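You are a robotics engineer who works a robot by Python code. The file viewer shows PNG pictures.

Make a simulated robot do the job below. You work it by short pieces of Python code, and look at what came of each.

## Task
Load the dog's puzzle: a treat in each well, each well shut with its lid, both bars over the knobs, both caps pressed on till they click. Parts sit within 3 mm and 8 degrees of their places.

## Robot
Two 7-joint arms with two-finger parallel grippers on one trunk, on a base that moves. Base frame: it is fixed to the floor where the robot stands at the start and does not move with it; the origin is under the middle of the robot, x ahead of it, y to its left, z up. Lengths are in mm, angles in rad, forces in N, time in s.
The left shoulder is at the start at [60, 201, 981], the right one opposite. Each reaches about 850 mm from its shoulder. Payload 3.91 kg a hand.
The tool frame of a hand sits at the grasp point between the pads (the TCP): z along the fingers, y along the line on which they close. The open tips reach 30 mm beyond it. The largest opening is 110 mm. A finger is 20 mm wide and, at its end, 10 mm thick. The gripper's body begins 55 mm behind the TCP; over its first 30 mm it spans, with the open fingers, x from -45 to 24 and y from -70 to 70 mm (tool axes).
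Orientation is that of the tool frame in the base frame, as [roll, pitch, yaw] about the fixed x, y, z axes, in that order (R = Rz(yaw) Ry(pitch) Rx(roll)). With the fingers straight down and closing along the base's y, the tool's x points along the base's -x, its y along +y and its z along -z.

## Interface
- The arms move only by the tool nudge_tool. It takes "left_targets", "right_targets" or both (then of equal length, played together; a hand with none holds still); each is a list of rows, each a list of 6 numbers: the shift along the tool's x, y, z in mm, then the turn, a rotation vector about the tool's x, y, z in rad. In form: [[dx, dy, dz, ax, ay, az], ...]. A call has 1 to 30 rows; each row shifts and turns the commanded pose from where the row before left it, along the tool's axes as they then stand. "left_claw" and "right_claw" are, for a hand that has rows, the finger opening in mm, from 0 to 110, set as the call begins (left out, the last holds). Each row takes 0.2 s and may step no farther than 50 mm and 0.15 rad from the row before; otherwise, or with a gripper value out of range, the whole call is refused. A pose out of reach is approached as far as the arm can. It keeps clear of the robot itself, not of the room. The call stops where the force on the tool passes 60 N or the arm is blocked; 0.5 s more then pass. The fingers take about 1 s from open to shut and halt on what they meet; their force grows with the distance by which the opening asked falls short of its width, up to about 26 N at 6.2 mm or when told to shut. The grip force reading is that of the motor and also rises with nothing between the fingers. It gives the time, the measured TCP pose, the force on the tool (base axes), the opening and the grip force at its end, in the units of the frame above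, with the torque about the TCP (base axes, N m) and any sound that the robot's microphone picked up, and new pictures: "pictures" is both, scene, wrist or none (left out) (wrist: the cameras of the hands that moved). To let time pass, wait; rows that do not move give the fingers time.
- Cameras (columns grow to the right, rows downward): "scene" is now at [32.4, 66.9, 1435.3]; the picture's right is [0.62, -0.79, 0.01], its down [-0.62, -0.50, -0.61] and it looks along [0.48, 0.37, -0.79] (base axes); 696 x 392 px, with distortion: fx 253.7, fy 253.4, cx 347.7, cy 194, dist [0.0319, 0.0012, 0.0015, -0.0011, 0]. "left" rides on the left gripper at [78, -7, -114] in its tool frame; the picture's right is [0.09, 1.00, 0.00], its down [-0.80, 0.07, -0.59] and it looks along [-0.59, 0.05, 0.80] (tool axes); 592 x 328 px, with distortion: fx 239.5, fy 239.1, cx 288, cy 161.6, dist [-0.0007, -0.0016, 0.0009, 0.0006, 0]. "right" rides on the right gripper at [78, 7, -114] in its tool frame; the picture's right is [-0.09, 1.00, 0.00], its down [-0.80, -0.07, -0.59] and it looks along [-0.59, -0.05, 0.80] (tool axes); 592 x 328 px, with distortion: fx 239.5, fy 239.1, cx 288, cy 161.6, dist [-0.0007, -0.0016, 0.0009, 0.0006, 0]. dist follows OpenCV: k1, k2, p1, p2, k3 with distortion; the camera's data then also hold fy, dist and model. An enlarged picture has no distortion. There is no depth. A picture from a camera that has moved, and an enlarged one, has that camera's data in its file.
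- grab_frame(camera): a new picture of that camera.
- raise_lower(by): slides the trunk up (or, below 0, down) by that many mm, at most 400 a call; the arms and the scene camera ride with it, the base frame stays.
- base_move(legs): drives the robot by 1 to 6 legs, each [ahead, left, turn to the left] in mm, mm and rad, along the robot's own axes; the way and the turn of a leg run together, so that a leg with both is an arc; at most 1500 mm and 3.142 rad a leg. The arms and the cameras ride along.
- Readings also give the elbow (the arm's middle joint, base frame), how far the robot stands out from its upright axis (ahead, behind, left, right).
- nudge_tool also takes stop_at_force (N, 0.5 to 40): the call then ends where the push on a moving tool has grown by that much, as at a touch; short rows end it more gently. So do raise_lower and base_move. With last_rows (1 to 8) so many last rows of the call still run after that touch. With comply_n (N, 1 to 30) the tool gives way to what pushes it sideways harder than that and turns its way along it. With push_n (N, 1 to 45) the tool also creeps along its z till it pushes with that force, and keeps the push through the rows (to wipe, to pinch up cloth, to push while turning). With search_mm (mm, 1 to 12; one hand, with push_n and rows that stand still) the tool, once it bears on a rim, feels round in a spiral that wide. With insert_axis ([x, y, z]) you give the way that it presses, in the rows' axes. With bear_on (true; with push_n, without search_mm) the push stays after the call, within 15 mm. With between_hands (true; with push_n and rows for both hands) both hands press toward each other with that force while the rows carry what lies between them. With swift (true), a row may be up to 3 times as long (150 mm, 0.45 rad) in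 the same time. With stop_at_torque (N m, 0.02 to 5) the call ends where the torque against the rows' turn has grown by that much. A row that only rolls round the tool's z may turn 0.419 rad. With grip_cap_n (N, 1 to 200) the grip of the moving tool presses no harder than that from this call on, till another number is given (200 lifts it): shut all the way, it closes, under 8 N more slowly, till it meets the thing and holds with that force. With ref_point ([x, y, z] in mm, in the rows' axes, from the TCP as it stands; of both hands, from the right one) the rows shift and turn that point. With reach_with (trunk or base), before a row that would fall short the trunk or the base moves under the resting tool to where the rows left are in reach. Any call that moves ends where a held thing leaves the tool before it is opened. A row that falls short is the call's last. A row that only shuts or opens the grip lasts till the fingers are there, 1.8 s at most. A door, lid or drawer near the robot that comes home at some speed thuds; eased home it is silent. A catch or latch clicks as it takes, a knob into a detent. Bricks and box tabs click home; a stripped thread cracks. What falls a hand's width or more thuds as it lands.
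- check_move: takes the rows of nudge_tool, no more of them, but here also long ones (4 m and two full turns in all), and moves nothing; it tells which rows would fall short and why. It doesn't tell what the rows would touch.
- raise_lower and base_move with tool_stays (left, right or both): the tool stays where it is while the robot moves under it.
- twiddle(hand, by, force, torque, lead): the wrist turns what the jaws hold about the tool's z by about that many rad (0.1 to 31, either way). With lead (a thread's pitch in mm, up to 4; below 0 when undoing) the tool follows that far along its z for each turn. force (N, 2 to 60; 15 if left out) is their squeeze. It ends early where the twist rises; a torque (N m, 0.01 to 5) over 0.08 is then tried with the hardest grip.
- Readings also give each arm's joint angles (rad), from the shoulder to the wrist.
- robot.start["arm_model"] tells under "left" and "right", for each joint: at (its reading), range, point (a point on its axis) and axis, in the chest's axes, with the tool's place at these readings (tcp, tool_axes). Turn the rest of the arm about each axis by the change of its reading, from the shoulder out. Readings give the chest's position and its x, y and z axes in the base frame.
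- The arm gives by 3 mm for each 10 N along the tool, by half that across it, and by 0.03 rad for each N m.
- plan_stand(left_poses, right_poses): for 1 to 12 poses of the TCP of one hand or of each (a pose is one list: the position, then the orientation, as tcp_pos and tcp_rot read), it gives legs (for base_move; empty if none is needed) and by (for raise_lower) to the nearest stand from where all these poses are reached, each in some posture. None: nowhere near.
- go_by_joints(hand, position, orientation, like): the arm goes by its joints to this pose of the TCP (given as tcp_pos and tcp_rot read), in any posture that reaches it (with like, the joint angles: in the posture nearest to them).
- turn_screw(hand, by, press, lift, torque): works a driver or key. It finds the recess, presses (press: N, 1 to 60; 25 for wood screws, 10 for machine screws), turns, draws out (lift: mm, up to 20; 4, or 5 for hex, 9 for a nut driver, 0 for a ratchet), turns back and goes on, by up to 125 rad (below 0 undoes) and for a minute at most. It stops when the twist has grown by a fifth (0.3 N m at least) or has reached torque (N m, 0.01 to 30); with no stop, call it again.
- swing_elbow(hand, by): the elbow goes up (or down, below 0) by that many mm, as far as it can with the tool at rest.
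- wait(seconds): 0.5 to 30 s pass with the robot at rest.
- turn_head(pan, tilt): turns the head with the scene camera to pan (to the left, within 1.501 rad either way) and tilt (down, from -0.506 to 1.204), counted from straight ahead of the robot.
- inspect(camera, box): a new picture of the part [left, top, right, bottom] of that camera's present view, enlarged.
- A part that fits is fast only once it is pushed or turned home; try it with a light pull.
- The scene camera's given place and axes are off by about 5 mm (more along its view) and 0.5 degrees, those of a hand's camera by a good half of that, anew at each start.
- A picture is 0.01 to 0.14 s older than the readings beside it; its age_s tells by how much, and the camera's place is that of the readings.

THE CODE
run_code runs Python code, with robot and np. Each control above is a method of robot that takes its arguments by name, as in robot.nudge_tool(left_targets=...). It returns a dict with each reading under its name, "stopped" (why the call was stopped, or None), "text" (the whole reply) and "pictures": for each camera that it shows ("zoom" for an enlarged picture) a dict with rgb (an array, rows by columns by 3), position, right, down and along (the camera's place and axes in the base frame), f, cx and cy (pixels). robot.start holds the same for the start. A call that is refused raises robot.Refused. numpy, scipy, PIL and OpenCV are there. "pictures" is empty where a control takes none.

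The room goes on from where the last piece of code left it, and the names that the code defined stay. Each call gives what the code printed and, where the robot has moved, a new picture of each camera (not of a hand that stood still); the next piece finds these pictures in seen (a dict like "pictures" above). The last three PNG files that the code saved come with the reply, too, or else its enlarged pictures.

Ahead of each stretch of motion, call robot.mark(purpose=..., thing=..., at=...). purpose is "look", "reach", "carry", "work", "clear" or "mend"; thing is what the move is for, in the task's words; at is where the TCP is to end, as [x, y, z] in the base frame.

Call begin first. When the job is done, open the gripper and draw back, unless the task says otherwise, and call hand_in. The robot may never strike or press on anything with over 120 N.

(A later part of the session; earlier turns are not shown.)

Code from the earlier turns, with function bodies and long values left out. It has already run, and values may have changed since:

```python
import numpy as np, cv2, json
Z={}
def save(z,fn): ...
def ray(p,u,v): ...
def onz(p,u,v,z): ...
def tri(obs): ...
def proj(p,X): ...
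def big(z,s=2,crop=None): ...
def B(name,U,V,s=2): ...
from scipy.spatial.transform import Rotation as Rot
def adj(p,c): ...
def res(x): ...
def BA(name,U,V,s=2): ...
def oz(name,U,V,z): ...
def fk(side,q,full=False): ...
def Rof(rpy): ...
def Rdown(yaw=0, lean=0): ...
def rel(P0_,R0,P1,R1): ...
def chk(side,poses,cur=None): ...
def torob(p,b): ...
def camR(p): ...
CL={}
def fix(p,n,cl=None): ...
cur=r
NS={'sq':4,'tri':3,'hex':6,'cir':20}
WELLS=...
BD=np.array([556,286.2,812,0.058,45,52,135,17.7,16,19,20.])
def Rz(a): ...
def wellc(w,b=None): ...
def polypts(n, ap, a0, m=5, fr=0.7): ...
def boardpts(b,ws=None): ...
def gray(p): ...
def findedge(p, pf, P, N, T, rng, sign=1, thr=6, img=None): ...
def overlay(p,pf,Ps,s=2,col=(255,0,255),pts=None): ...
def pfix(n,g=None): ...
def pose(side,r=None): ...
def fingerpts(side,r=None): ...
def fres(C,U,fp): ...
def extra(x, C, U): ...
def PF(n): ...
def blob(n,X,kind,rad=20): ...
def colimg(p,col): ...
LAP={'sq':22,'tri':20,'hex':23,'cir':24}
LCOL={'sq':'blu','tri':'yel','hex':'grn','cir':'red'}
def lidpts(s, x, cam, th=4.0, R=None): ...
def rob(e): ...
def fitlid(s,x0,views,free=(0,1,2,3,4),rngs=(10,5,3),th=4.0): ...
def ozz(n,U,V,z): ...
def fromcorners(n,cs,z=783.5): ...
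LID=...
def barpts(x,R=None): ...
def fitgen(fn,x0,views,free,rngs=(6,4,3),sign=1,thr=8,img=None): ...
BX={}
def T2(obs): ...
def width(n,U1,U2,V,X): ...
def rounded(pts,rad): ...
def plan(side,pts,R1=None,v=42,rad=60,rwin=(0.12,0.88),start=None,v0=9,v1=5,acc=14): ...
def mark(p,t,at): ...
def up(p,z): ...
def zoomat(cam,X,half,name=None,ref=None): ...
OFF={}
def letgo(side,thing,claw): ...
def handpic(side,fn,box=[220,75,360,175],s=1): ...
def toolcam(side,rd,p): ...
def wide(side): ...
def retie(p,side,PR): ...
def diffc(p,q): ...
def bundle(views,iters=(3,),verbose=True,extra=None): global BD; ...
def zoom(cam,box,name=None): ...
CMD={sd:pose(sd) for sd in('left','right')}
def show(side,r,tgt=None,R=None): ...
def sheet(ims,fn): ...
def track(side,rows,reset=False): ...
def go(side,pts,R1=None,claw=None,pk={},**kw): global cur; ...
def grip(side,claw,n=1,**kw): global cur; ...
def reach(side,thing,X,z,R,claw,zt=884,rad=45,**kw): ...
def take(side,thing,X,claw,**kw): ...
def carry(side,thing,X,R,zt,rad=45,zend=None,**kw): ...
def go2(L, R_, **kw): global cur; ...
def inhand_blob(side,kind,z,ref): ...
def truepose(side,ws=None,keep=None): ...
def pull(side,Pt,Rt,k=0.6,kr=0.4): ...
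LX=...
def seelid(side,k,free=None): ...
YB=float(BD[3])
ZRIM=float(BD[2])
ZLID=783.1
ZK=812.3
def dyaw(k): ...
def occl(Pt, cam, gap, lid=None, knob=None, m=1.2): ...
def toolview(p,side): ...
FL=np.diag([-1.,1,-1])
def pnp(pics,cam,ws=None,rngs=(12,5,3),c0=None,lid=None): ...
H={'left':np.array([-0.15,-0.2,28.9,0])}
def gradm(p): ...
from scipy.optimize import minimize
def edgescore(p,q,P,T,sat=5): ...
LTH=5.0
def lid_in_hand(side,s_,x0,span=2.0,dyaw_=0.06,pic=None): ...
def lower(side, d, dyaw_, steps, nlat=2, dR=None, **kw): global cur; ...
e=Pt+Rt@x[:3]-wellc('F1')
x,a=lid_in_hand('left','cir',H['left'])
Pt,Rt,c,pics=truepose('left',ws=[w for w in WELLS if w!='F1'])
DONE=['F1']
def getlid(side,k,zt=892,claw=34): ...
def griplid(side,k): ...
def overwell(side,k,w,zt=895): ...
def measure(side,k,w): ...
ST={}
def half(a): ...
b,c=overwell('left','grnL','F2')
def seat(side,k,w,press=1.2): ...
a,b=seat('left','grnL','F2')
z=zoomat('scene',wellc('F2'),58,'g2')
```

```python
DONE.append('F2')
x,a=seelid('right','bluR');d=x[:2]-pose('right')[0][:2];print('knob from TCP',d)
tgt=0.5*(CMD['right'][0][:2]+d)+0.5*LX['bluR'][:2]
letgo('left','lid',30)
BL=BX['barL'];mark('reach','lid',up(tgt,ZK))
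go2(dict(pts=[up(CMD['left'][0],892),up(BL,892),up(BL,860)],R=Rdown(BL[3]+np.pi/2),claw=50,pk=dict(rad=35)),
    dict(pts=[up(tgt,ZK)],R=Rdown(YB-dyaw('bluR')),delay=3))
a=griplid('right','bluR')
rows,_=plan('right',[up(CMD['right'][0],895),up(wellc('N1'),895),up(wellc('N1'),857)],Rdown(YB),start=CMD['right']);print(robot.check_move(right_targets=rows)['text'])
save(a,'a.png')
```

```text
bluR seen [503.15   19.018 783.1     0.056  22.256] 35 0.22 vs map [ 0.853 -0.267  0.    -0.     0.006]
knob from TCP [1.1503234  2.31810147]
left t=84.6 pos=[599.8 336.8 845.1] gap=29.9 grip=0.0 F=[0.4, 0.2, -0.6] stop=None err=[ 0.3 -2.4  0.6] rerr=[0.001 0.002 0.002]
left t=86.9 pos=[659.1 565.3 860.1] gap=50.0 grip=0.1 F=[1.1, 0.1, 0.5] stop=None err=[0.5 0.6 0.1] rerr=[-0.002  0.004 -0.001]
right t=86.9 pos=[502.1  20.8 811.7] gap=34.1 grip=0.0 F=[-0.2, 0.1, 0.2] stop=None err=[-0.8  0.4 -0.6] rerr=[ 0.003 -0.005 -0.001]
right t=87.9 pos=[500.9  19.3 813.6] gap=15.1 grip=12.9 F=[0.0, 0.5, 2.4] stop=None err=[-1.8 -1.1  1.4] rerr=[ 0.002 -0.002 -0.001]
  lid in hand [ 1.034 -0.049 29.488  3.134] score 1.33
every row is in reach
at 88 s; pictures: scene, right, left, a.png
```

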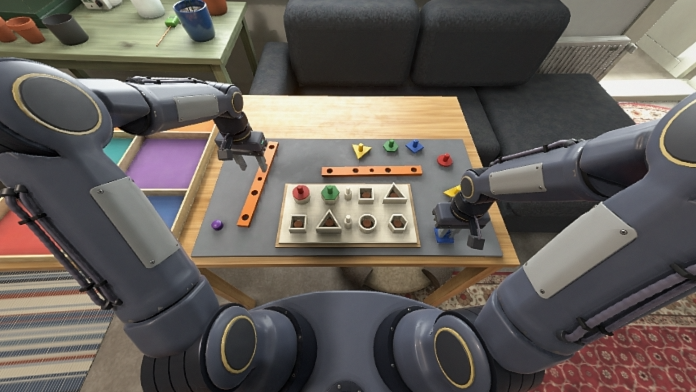

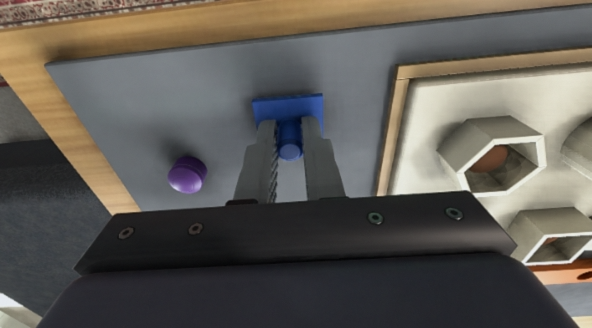

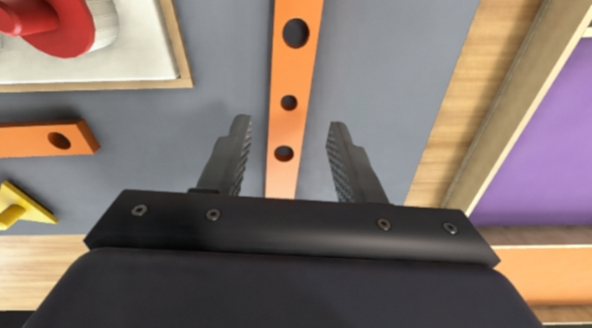

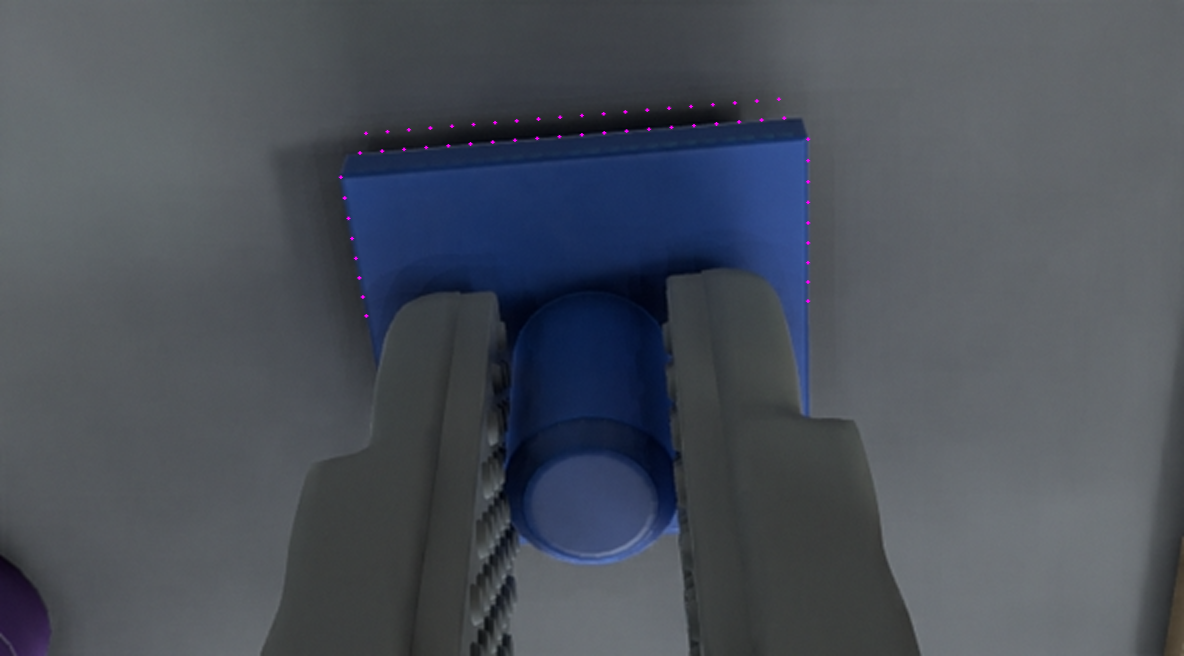

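```python
def lid_in_hand(side,s_,x0,span=2.0,dyaw_=0.06,pic=None):
    z=pic or zoom(side,[230,75,350,175]);q=toolview(z,side);gap=cur[side+'_finger_gap'];cam=q['position'];x0=np.array(x0[:4],float)
    def pts(x):
        if s_=='cir':P,N,T=polypts(90,LAP[s_]+0.1,0,1)
        else:P,N,T=polypts(NS[s_],LAP[s_],x[3],{'sq':20,'tri':30,'hex':12}[s_],0.9)
        return P@FL+x[:3],N@FL,T@FL
    P,N,T=pts(x0);fr=((cam-P)*N).sum(1)/np.linalg.norm(cam-P,axis=1);D=np.array([0,0,LTH])
    m1=~occl(P,cam,gap,knob=x0[:3],m=1.0);m2=(fr>0.15)&~occl(P+D,cam,gap,knob=x0[:3],m=1.0)
    ci=colimg(z,LCOL[s_]).astype(np.float32)
    def samp(P):
        a=proj(q,P).astype(np.float32);return cv2.remap(ci,a[None,:,0],a[None,:,1],cv2.INTER_LINEAR)[0]
    cin=np.median(samp((P-4*N)[m2]));cout=np.median(samp((P+D+5*N)[m2]));thr=cout+0.22*(cin-cout)
    def allp(x):
        P,N,T=pts(x);return np.vstack([P[m1],P[m2]+D]),np.vstack([T[m1],T[m2]])
    def sc(x):
        P,N,T=pts(x);s2=0.08*(cin-cout)
        col=np.tanh((samp((P+D-0.9*N)[m2])-thr)/s2).mean()-np.tanh((samp((P+D+0.9*N)[m2])-thr)/s2).mean()
        return edgescore(z,q,*allp(x)).mean()+0.4*col
    g=[np.array([x0[0]+a,b,x0[2],x0[3]+c]) for a in np.arange(-span,span+.01,0.2) for b in np.arange(-0.6,0.61,0.2) for c in([0] if s_=='cir' else np.arange(-dyaw_,dyaw_+1e-3,0.01))]
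    xb=max(g,key=sc)
    f=lambda y:np.array([xb[0]+y[0],xb[1]+y[1],xb[2],xb[3]+y[2]*0.03*(s_!='cir')])
    r=minimize(lambda y:-edgescore(z,q,*allp(f(y))).mean(),np.zeros(3),method='Nelder-Mead',options=dict(initial_simplex=np.vstack([np.zeros(3),0.15*np.eye(3)]),xatol=0.01,fatol=1e-4));x=f(r.x)
    print('  lid in hand',x.round(3),'score',round(-r.fun,2))
    K=polypts(16,6,0,1)[0]+x[:3]-[0,0,26.5]
    return x,overlay(z,q,np.vstack([allp(x)[0],K]),s=2)
x,a=lid_in_hand('right','sq',[0,0,H['right'][2],np.pi],span=3);H['right']=x;save(a,'a.png')
```

```text
lid in hand [-0.813 -0.071 29.488  3.13 ] score 1.32
at 88 s; pictures: a.png
```

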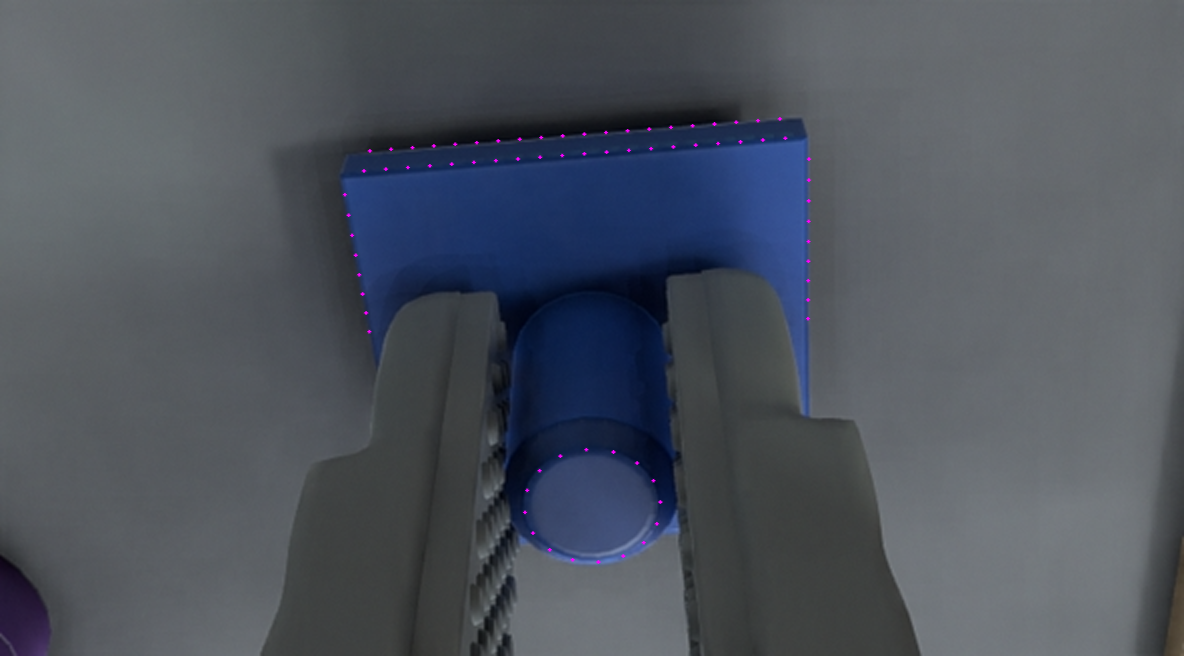

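```python
b,c=overwell('right','bluR','N1')
z=zoomat('scene',wellc('N1'),58,'g2');save(z,'b.png')
sheet([half(b),c],'a.png')
```

```text
right t=91.9 pos=[502.8 416.  858.2] gap=15.1 grip=12.1 F=[-0.6, -0.1, 0.3] stop=None err=[-0.7 -1.3  1.1] rerr=[-0.    -0.001 -0.001]
  lid in hand [-0.884 -0.078 29.488  3.14 ] score 1.91
  seen pose [503.  416.3 857.7] n=71 e=0.06; vs reading [ 0.2  0.3 -0.5] [ 0.    -0.001  0.   ] vs cmd [-0.3 -0.7  0.4] [ 0.    -0.001 -0.001]
  lid minus well [-0.36 -1.   17.59] 0.01
at 92 s; pictures: scene, right, b.png, a.png
```

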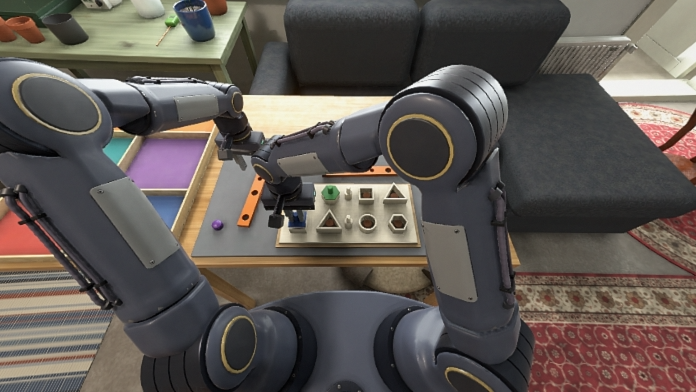

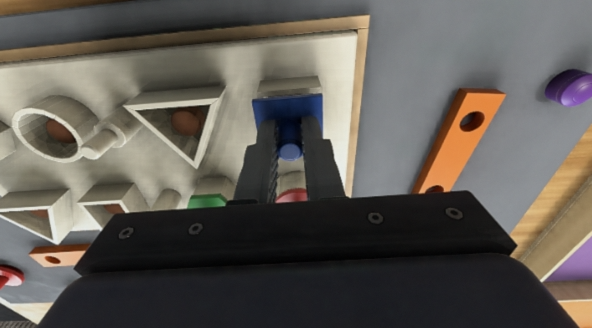

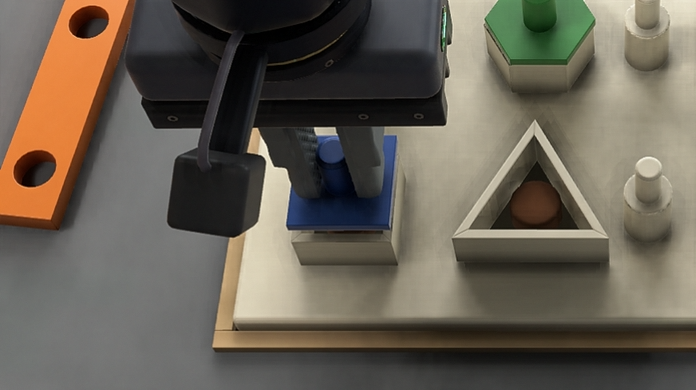

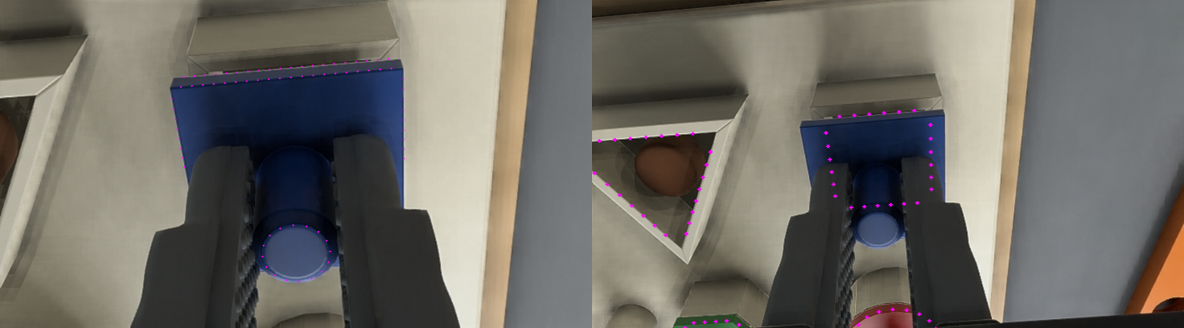

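```python
a,b=seat('right','bluR','N1',press=2.0)
z=zoomat('scene',wellc('N1'),58,'g2');save(z,'b.png')
sheet([half(a),b],'a.png')
```

```text
right t=94.0 pos=[503.8 418.2 845. ] gap=15.0 grip=12.2 F=[0.6, 0.3, -0.3] stop=stopped in row 7 (right hand): the force on the tool changed by as much as was asked; the commanded pose now lies on the row's line, as far along as the tool got err=[0.3 0.6 2.1] rerr=[-0.    -0.     0.002] stopped in row 7 (right hand): the force on the tool changed by as much as was asked; the commanded pose now lies on the row's line, as far along as the tool got
  lid in hand [-1.009 -0.147 29.488  3.137] score 1.8
  seen pose [503.1 417.5 845.1] n=68 e=0.07; vs reading [-0.7 -0.7  0.1] [-0.001  0.    -0.001] vs cmd [-0.7 -0.7  0.1] [-0.001  0.     0.   ]
  lid minus well [-0.18  0.08  5.03] -0.002
at 94 s; pictures: scene, right, b.png, a.png
```

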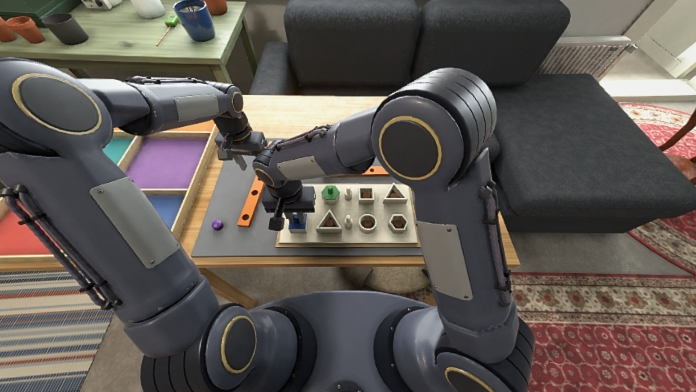

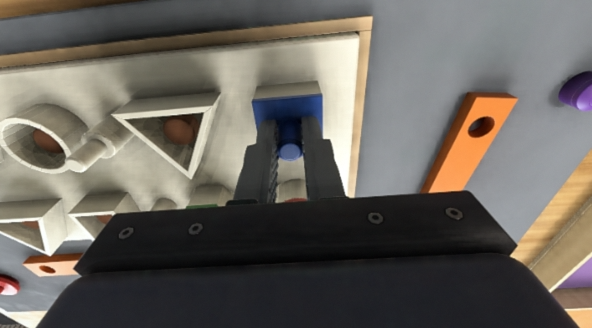

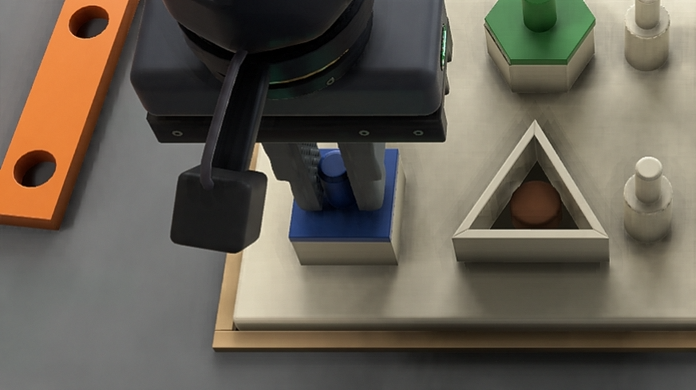

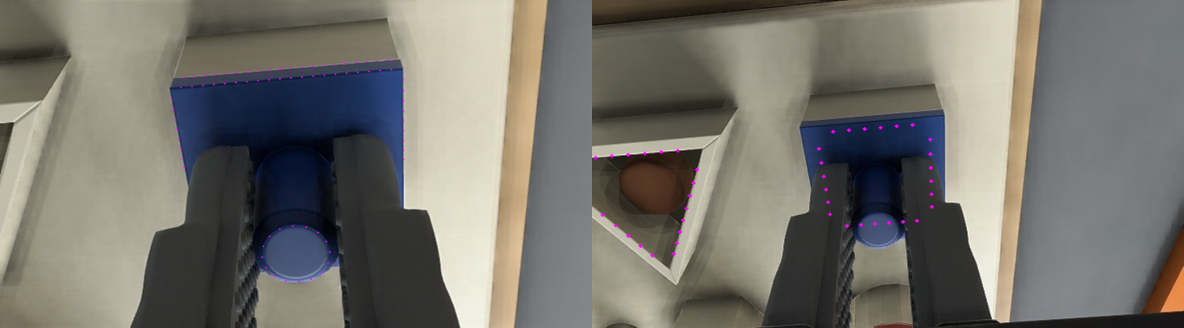

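```python
def show(side,r,tgt=None,R=None):
    P,Rm=pose(side,r);s=f"{side} t={r['t']} pos={P} gap={r[side+'_finger_gap']} grip={r[side+'_grasp_force']} F={r[side+'_contact_force']}"
    if tgt is not None:s+=f' err={(P-tgt).round(1)}'
    if R is not None:s+=f' rerr={Rot.from_matrix(Rm@R.T).as_rotvec().round(3)}'
    ex=[l for l in r['text'].split('\n') if not any(l.startswith(k) for k in('t:','left_','right_','trunk travel','robot x','stands out','chest','head pan','left joints allow','right joints allow'))]
    print(s,*ex)
DONE.append('N1');pull('right',ST['Pt'],ST['Rt'])
k='yelF';rows,_=plan('right',[up(CMD['right'][0],892),up(LX[k],892),up(LX[k],ZK)],Rdown(YB-dyaw(k)),start=CMD['right'],rad=35);print(len(rows),robot.check_move(right_targets=rows)['text'])
letgo('right','lid',30)
a=getlid('right','yelF')
b,c=overwell('right','yelF','N2')
z=zoomat('scene',wellc('N2'),58,'g2');save(z,'b.png')
sheet([half(a),half(b),c],'a.png')
```

```text
15 every row is in reach
right t=94.5 pos=[504.  417.3 843.9] gap=29.8 grip=0.0 F=[0.4, 1.2, 0.0] err=[ 0.6 -0.5 -1.2] rerr=[-0.001  0.001  0.001]
right t=97.8 pos=[799.1 254.8 812.6] gap=34.0 grip=0.1 F=[0.1, -0.4, 0.7] err=[ 0.8 -0.5  0.3] rerr=[-0. -0.  0.]
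right t=98.8 pos=[799.4 255.3 811.7] gap=15.2 grip=13.0 F=[-0.2, 0.3, -0.7] err=[ 0.9  0.1 -0.7] rerr=[-0.002  0.004  0.001]
  lid in hand [ 0.049  0.075 29.076  3.142] score 1.54
right t=102.2 pos=[510.3 335.  858. ] gap=15.2 grip=12.7 F=[-0.6, 0.0, -0.5] err=[1.1 0.6 1.3] rerr=[-0.005 -0.001  0.001]
  lid in hand [ 0.062 -0.098 29.076  3.141] score 1.56
  seen pose [509.5 334.7 857.9] n=60 e=0.11; vs reading [-0.8 -0.3 -0.1] [-0.  0. -0.] vs cmd [0.1 0.2 0.9] [-0.004 -0.001  0.001]
  lid minus well [ 0.34  0.03 18.19] 0.0
at 102 s; pictures: scene, right, b.png, a.png
```

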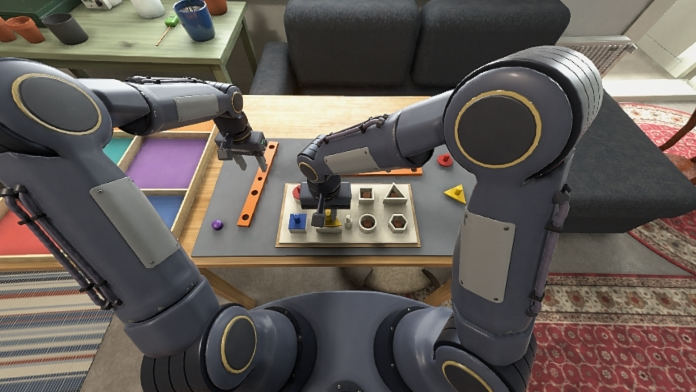

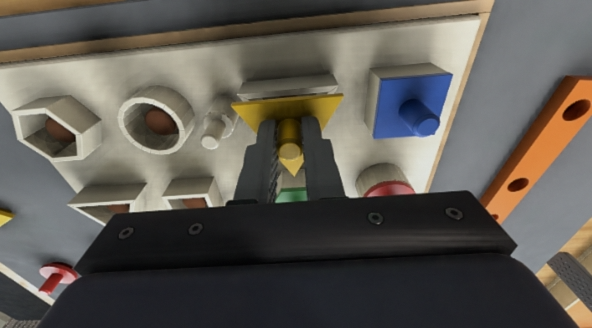

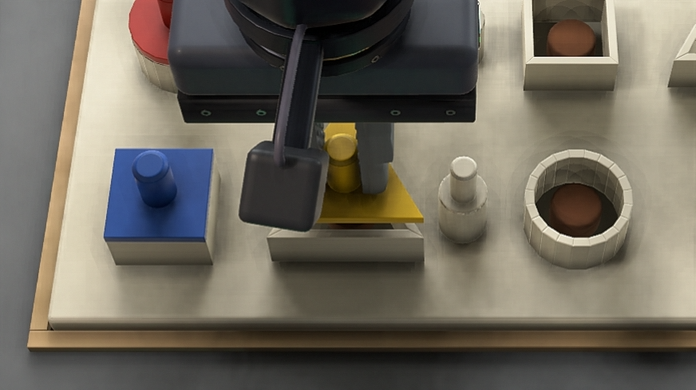

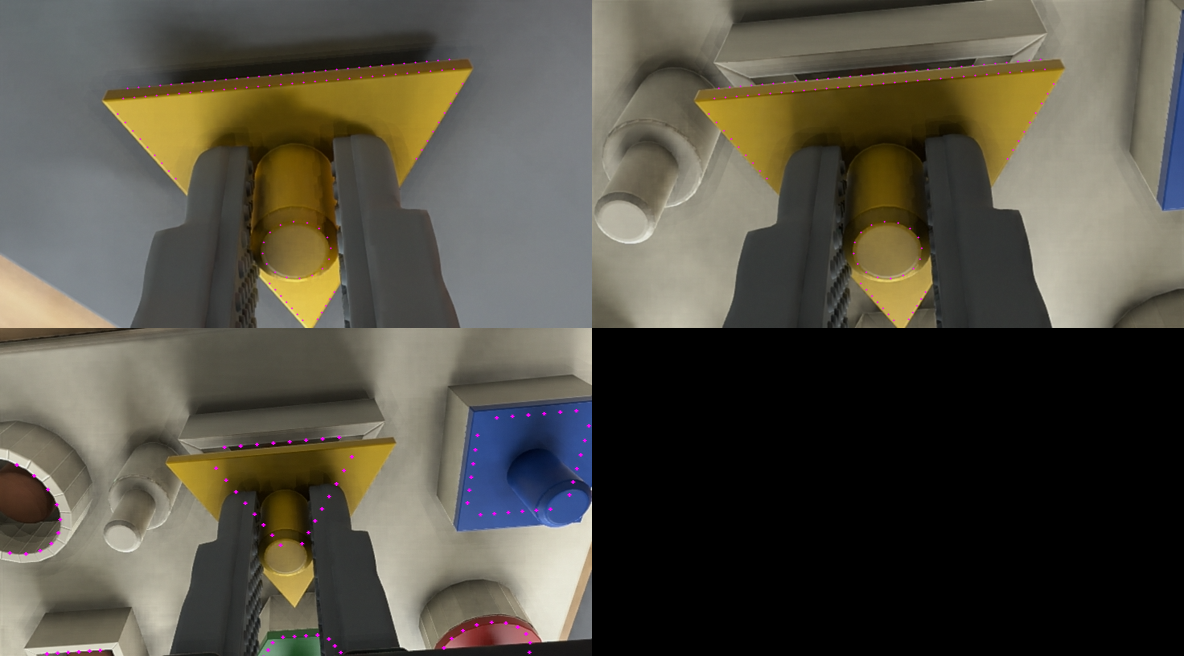

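```python
def outerpts(cam,zb,ws=None,top=()):
    o=[[],[],[]]
    for w in(ws or WELLS):
        s_=WELLS[w][0];c=wellc(w);P,N,T=polypts(NS[s_],LAP[s_],BD[3]+np.pi,{'sq':8,'tri':10,'hex':5,'cir':1}[s_],0.8);P=P+c
        fr=((cam-P)*N).sum(1)/np.linalg.norm(cam-P,axis=1)>0.12
        o[0].append(P[fr]-[0,0,zb]);o[1].append(N[fr]);o[2].append(T[fr])
        if w in top:o[0].append(P[fr]);o[1].append(N[fr]);o[2].append(T[fr])
        if s_!='cir':
            n=NS[s_];an=BD[3]+np.pi+np.pi/n+np.arange(n)*2*np.pi/n;Nv=np.stack([np.cos(an),np.sin(an),0*an],1);V=c+Nv*LAP[s_]/np.cos(np.pi/n)
            for v,nv,a_ in zip(V,Nv,an):
                d=(cam-v)/np.linalg.norm(cam-v)
                if max(d@[np.cos(a_+e),np.sin(a_+e),0] for e in(np.pi/n,-np.pi/n))>0.12:
                    for h in(5,10,15,20):o[0].append([v-[0,0,h]]);o[1].append([nv]);o[2].append([[0,0,1.]])
    return [np.vstack(a) for a in o]
pics=wide('right');c,n_,e=pnp(pics,'right',[w for w in WELLS if w not in DONE+['N2']])
def inview(p,pf,P):
    a=proj(pf,P);Hh,W=p['rgb'].shape[:2];return (a[:,0]>3)&(a[:,0]<W-4)&(a[:,1]>3)&(a[:,1]<Hh-4)&((P-pf['position'])@pf['along']>20)
for zb in np.arange(22,28.1,0.5):
    s_=[]
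    for p in pics:
        pf=fix(p,'right',c);P,N,T=outerpts(pf['position'],zb,['N1','N2','N3','N4']);m=inview(p,pf,P)&(T[:,2]==0);s_+=list(edgescore(p,pf,P[m],T[m],sat=2))
    print(zb,round(np.mean(s_),2),end='; ')
print()
a,b=seat('right','yelF','N2',press=1.8)
z=zoomat('scene',wellc('N2'),58,'g2');save(z,'b.png')
sheet([half(a),b],'a.png')
```

```text
22.0 1.33; 22.5 1.23; 23.0 1.1; 23.5 1.09; 24.0 1.31; 24.5 1.63; 25.0 1.8; 25.5 1.84; 26.0 1.82; 26.5 1.72; 27.0 1.57; 27.5 1.38; 28.0 1.14; 
right t=103.8 pos=[509.8 334.5 843.8] gap=15.2 grip=13.4 F=[0.8, 0.6, 4.2] err=[ 0.7 -0.1  1.3] rerr=[ 0.002 -0.     0.002]
  lid in hand [-0.326 -0.205 29.076  3.141] score 1.39
  seen pose [508.8 334.7 843. ] n=58 e=0.12; vs reading [-1.   0.2 -0.8] [-0.002  0.    -0.   ] vs cmd [-0.4  0.1  0.3] [-0.     0.     0.001]
  lid minus well [0.04 0.01 3.36] 0.002
at 104 s; pictures: scene, right, b.png, a.png
```

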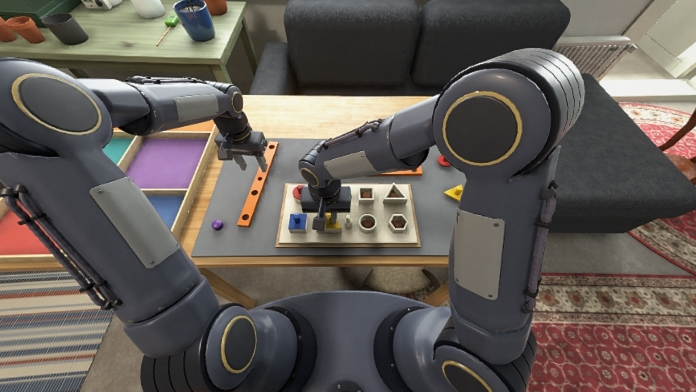

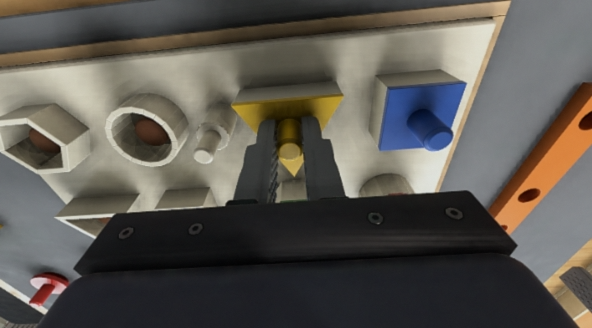

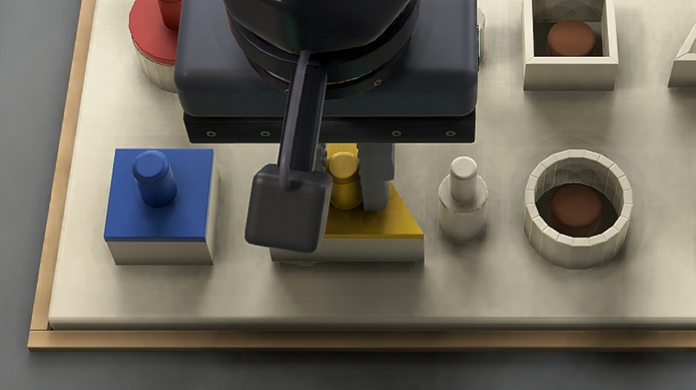

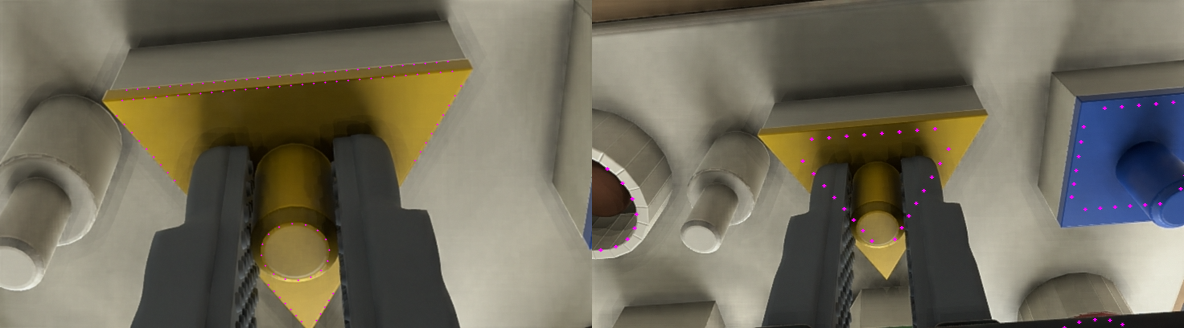

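```python
ZB=25.5
DONE.append('N2');pull('right',ST['Pt'],ST['Rt'])
k='bluF';rows,_=plan('right',[up(CMD['right'][0],892),up(LX[k],892),up(LX[k],ZK)],Rdown(YB-dyaw(k)),start=CMD['right'],rad=35);print(len(rows),robot.check_move(right_targets=rows)['text'])
letgo('right','lid',30)
a=getlid('right','bluF')
b,c=overwell('right','bluF','F3')
z=zoomat('scene',wellc('F3'),58,'g2');save(z,'b.png')
sheet([half(a),half(b),c],'a.png')
```

```text
16 every row is in reach
right t=104.8 pos=[509.  334.7 843. ] gap=29.8 grip=0.1 F=[-0.2, 0.0, -0.2] err=[0.  0.  0.1] rerr=[-0.001 -0.002  0.001]
right t=109.0 pos=[829.2  70.1 811.1] gap=33.9 grip=0.1 F=[0.5, 0.3, 0.1] err=[ 0.1 -0.2 -1.2] rerr=[0.001 0.003 0.002]
right t=110.1 pos=[828.9  69.  810.3] gap=14.9 grip=12.4 F=[1.3, -0.1, 0.9] err=[-0.2 -1.2 -1.8] rerr=[0.    0.005 0.002]
  lid in hand [ 0.063 -0.163 27.936  3.152] score 1.27
right t=113.0 pos=[605.6 235.4 855.2] gap=14.8 grip=11.9 F=[0.5, -0.1, -0.6] err=[-1.4 -0.7 -0.3] rerr=[ 0.003 -0.003 -0.001]
  lid in hand [ 0.099 -0.219 27.936  3.142] score 1.97
  seen pose [605.1 236.6 855.7] n=60 e=0.07; vs reading [-0.5  1.2  0.5] [ 0.    -0.001  0.001] vs cmd [-1.6  0.7  0.3] [ 0.003 -0.003 -0.   ]
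  lid minus well [-1.83  0.54 17.19] -0.011
at 113 s; pictures: scene, right, b.png, a.png
```

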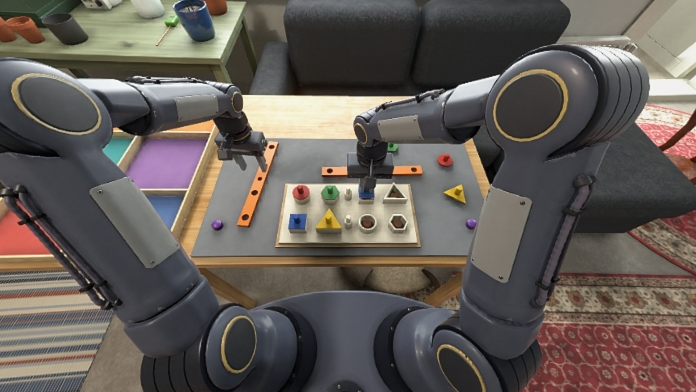

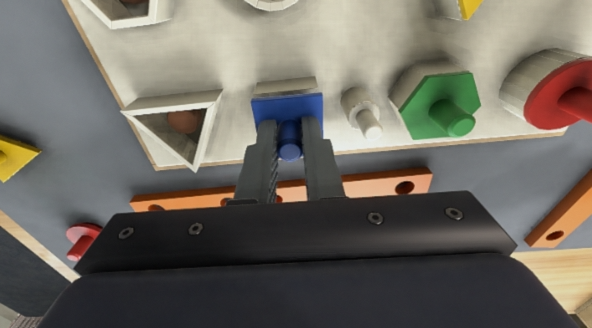

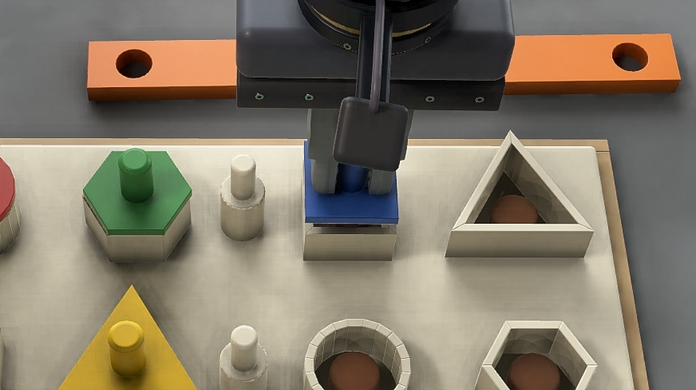

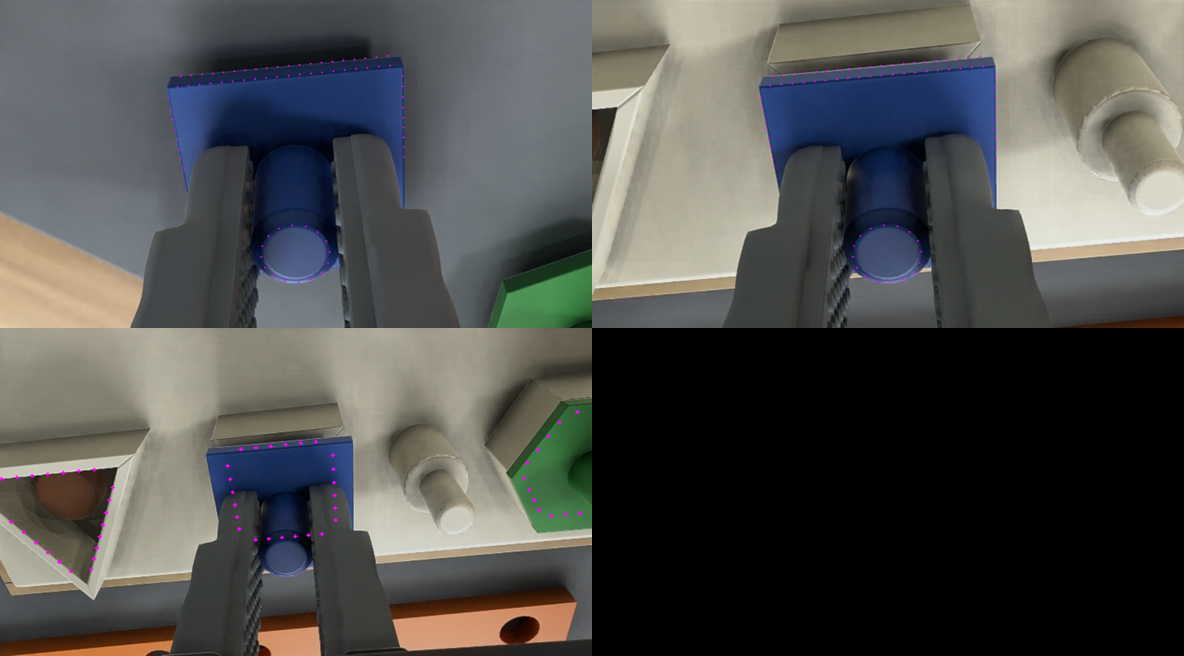

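```python
ST['e'][0]+=0.3
a,b=seat('right','bluF','F3',press=1.2)
z=zoomat('scene',wellc('F3'),58,'g2');save(z,'b.png')
sheet([half(a),b],'a.png')
```

```text
right t=114.6 pos=[607.4 234.  843.9] gap=14.8 grip=12.8 F=[0.2, -0.1, 3.5] err=[ 0.1 -1.8  1.7] rerr=[ 0.     0.001 -0.003]
  lid in hand [-0.294 -0.152 27.936  3.142] score 1.65
  seen pose [607.7 236.2 843.5] n=54 e=0.07; vs reading [ 0.3  2.2 -0.4] [ 0.001 -0.    -0.001] vs cmd [0.3 0.8 0.9] [ 0.001  0.001 -0.003]
  lid minus well [1.04 0.23 4.93] -0.003
at 115 s; pictures: scene, right, b.png, a.png
```

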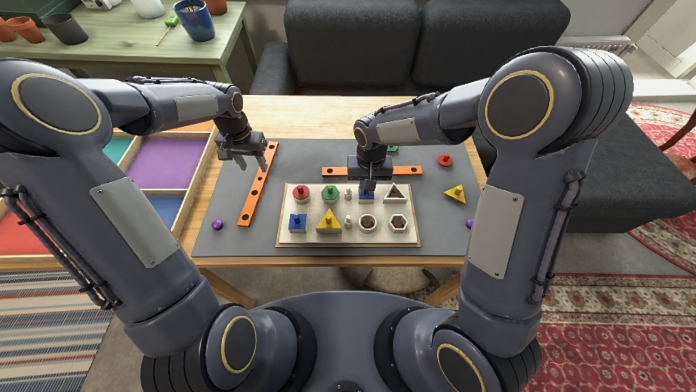

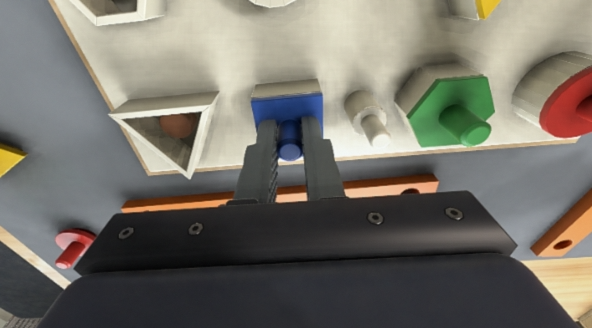

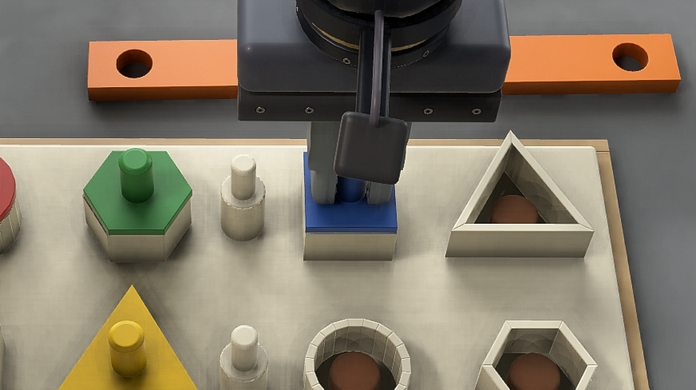

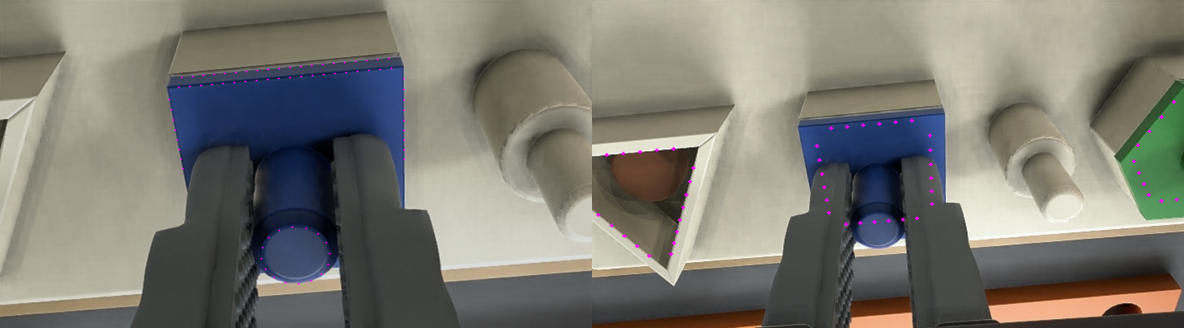

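```python
def pnp2(pics,side,w,lid,c0=None):
    # camera pose from the wells' outer walls (and rims still open), by edge strength
    c0=CL[side].copy() if c0 is None else c0;Pc,Rc=pics[0]['tcp'];camt=toolview(pics[0],side)['position'];gap=cur[side+'_finger_gap'];cam=fix(pics[0],side,c0)['position']
    opn=[v for v in WELLS if v not in DONE]
    P,N,T=outerpts(cam,ZB,None,top=opn)
    if opn:
        P2,N2,T2=boardpts(BD,opn);P,T=np.vstack([P,P2]),np.vstack([T,T2])
    vis=~occl((P-Pc)@Rc,camt,gap,lid=None,m=2.5)
    if lid is not None:
        Q=(P-Pc)@Rc
        for zz in(lid[2],lid[2]+LTH):
            X=Q+(camt-Q)*((zz-Q[:,2])/(camt[2]-Q[:,2]))[:,None];Nn=polypts(NS[lid[4]],1,lid[3],1)[1]@FL
            vis&=((X[:,:2]-lid[:2])@Nn[:,:2].T).max(1)>LAP[lid[4]]+1.2
    ms=[vis&inview(p,fix(p,side,c0),P)&(np.linalg.norm(P[:,:2]-Pc[:2],axis=1)<150) for p in pics];Rk=camR(pics[0])
    sc=lambda c:np.concatenate([edgescore(p,fix(p,side,c),P[m],T[m],sat=2) for p,m in zip(pics,ms) if m.any()]).mean()
    g=[c0+np.r_[Rk.T@[a,b,d],0,0,0] for a in np.arange(-2.5,2.6,.5) for b in np.arange(-2.5,2.6,.5) for d in(-1.5,-.75,0,.75,1.5)]
    cb=max(g,key=sc);S_=np.array([1,1,1,.004,.004,.004])
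    r=minimize(lambda y:-sc(cb+y*S_)+0.01*(((cb+y*S_-c0)/[1,1,1,.0015,.0015,.0015])**2).sum(),np.zeros(6),method='Nelder-Mead',options=dict(initial_simplex=np.vstack([np.zeros(6),0.3*np.eye(6)]),xatol=0.01,fatol=1e-4))
    c=cb+r.x*S_;return c,sum(m.sum() for m in ms),round(sc(c),2),P[ms[1]]
def posefrom(side,p,c):
    pt=fix(p,side,c);p0=fix(p,side);P,R=p['tcp'];dR=camR(pt)@camR(p0).T;return pt['position']+dR@(P-p0['position']),dR@R
def measure2(side,k,w):
    s_=LID[k][0];x,a=lid_in_hand(side,s_,H[side],span=1.0,dyaw_=0.03);H[side]=x
    pics=wide(side);c,n_,sc_,Pv=pnp2(pics,side,w,[*x,s_]);Pt,Rt=posefrom(side,pics[0],c)
    print(f'  seen pose (outer) {Pt.round(1)} n={n_} score={sc_} vs reading',(Pt-pose(side)[0]).round(1),'vs cmd',(Pt-CMD[side][0]).round(1))
    e=Pt+Rt@x[:3]-wellc(w);n=Rt@FL@[np.cos(x[3]),np.sin(x[3]),0];ey=0 if s_=='cir' else (np.arctan2(n[1],n[0])-YB)%(2*np.pi)-np.pi
    print('  lid minus well',e.round(2),round(ey,3));ST.update(e=e,ey=ey,Pt=Pt,Rt=Rt)
    return a,overlay(pics[1],fix(pics[1],side,c),Pv,s=1)
def griplid(side,k):
    s_=LID[k][0];z1=pose(side)[0][2]
    mark('reach','lid',CMD[side][0]);grip(side,11.5)
    P,R=CMD[side];zt=np.mean([z1,pose(side)[0][2],P[2],ZK])-ZLID
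    x,a=lid_in_hand(side,s_,[0,0,zt,np.pi],span=3.0,dyaw_=0.05);x[3]=np.pi+0.3*(x[3]-np.pi);H[side]=x;return a
DONE.append('F3');pull('right',ST['Pt'],ST['Rt'])
letgo('right','lid',30)
a=getlid('right','redR')
b,c=overwell('right','redR','N3');S1=dict(ST)
_,d=measure2('right','redR','N3')
z=zoomat('scene',wellc('N3'),58,'g2');save(z,'b.png')
sheet([half(a),half(b),c,d],'a.png')
```

```text
right t=115.8 pos=[607.6 236.  842.1] gap=29.8 grip=0.0 F=[0.2, -0.3, 0.6] err=[ 0.1  0.1 -1. ] rerr=[-0.     0.    -0.001]
right t=118.8 pos=[769.  -25.4 810.1] gap=34.1 grip=0.0 F=[0.0, -0.5, -0.7] err=[-1.7 -2.2 -2.2] rerr=[ 0.002  0.001 -0.003]
right t=119.8 pos=[768.9 -25.5 810.5] gap=15.3 grip=12.3 F=[-1.1, 0.0, -0.3] err=[-1.5 -1.9 -1.4] rerr=[ 0.001  0.002 -0.005]
  lid in hand [-1.295 -0.312 28.022  3.142] score 1.25
right t=122.9 pos=[514.2 230.7 855.2] gap=15.3 grip=12.9 F=[0.5, 0.1, 0.0] err=[ 0.4 -0.2 -0.4] rerr=[-0.002 -0.001  0.003]
  lid in hand [-1.312 -0.28  28.022  3.142] score 1.59
  seen pose [513.4 231.3 855.2] n=50 e=0.1; vs reading [-0.8  0.6 -0. ] [-0.001 -0.     0.   ] vs cmd [-0.5  0.5 -0.4] [-0.002 -0.001  0.002]
  lid minus well [-0.4   0.44 16.54] 0
  lid in hand [-1.306 -0.279 28.022  3.142] score 1.59
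  seen pose (outer) [513.4 231.2 855. ] n=240 score=2.2 vs reading [-0.8  0.5 -0.2] vs cmd [-0.5  0.4 -0.5]
  lid minus well [-0.36  0.35 16.37] 0
at 123 s; pictures: scene, right, b.png, a.png
```

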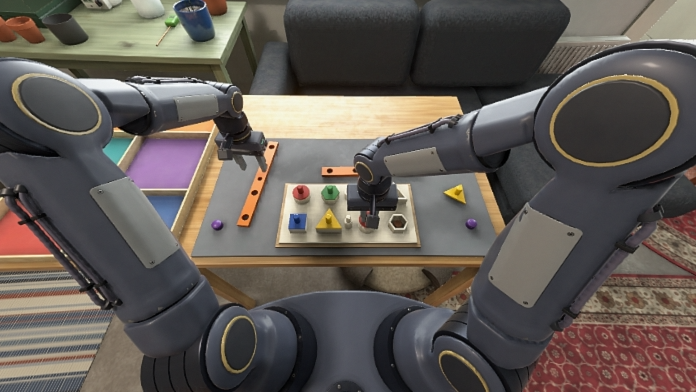

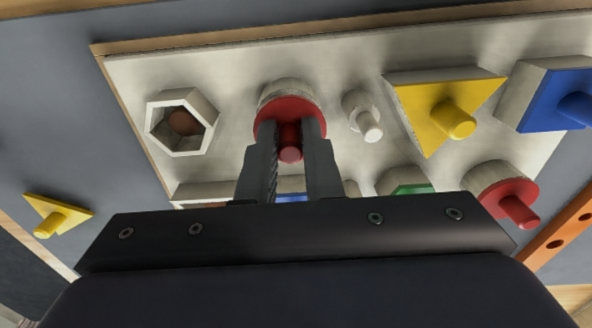

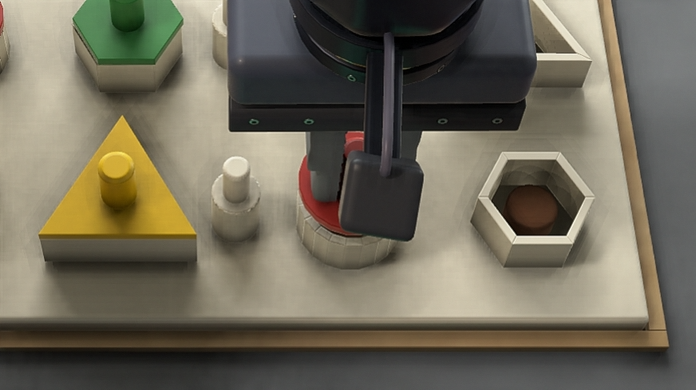

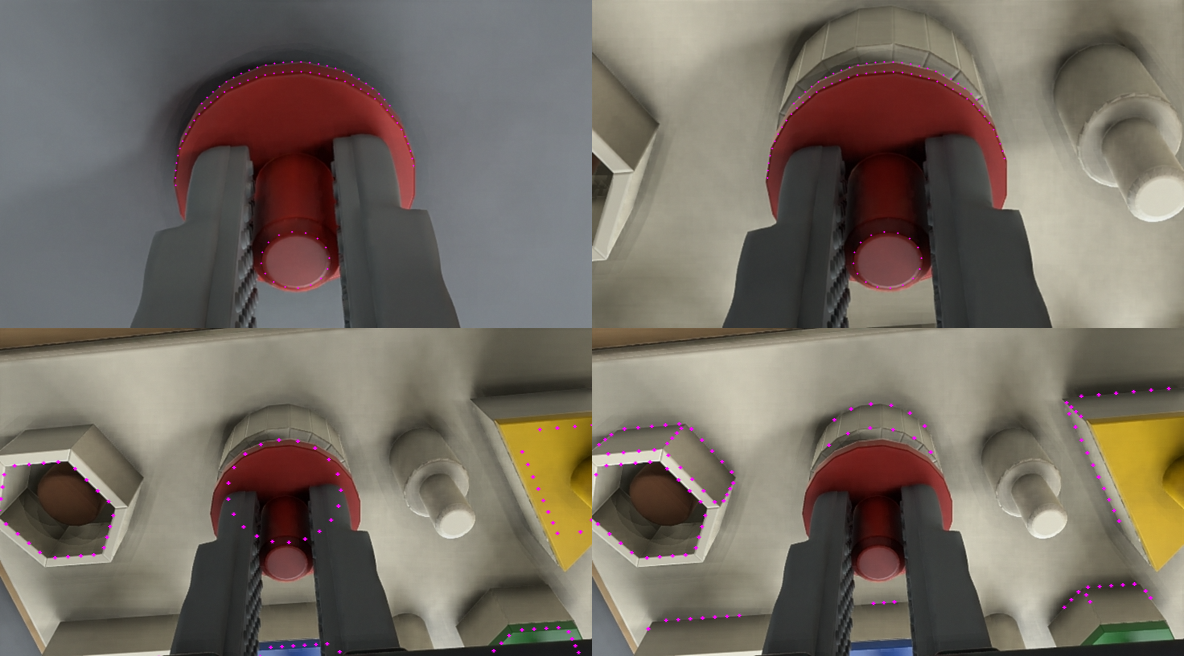

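```python
measure=measure2
a,b=seat('right','redR','N3',press=1.4)
z=zoomat('scene',wellc('N3'),58,'g2');save(z,'b.png')
sheet([half(a),b],'a.png')
```

```text
right t=124.6 pos=[514.7 229.3 842.5] gap=15.3 grip=12.7 F=[0.0, 0.4, 0.3] err=[ 0.7 -1.4  0.1] rerr=[ 0.    -0.001  0.003]
  lid in hand [-1.325 -0.208 28.022  3.142] score 1.56
  seen pose (outer) [514.7 230.4 842.3] n=190 score=2.3 vs reading [-0.   1.1 -0.2] vs cmd [ 0.6 -0.  -0.2]
  lid minus well [ 0.91 -0.35  3.65] 0
at 125 s; pictures: scene, right, b.png, a.png
```

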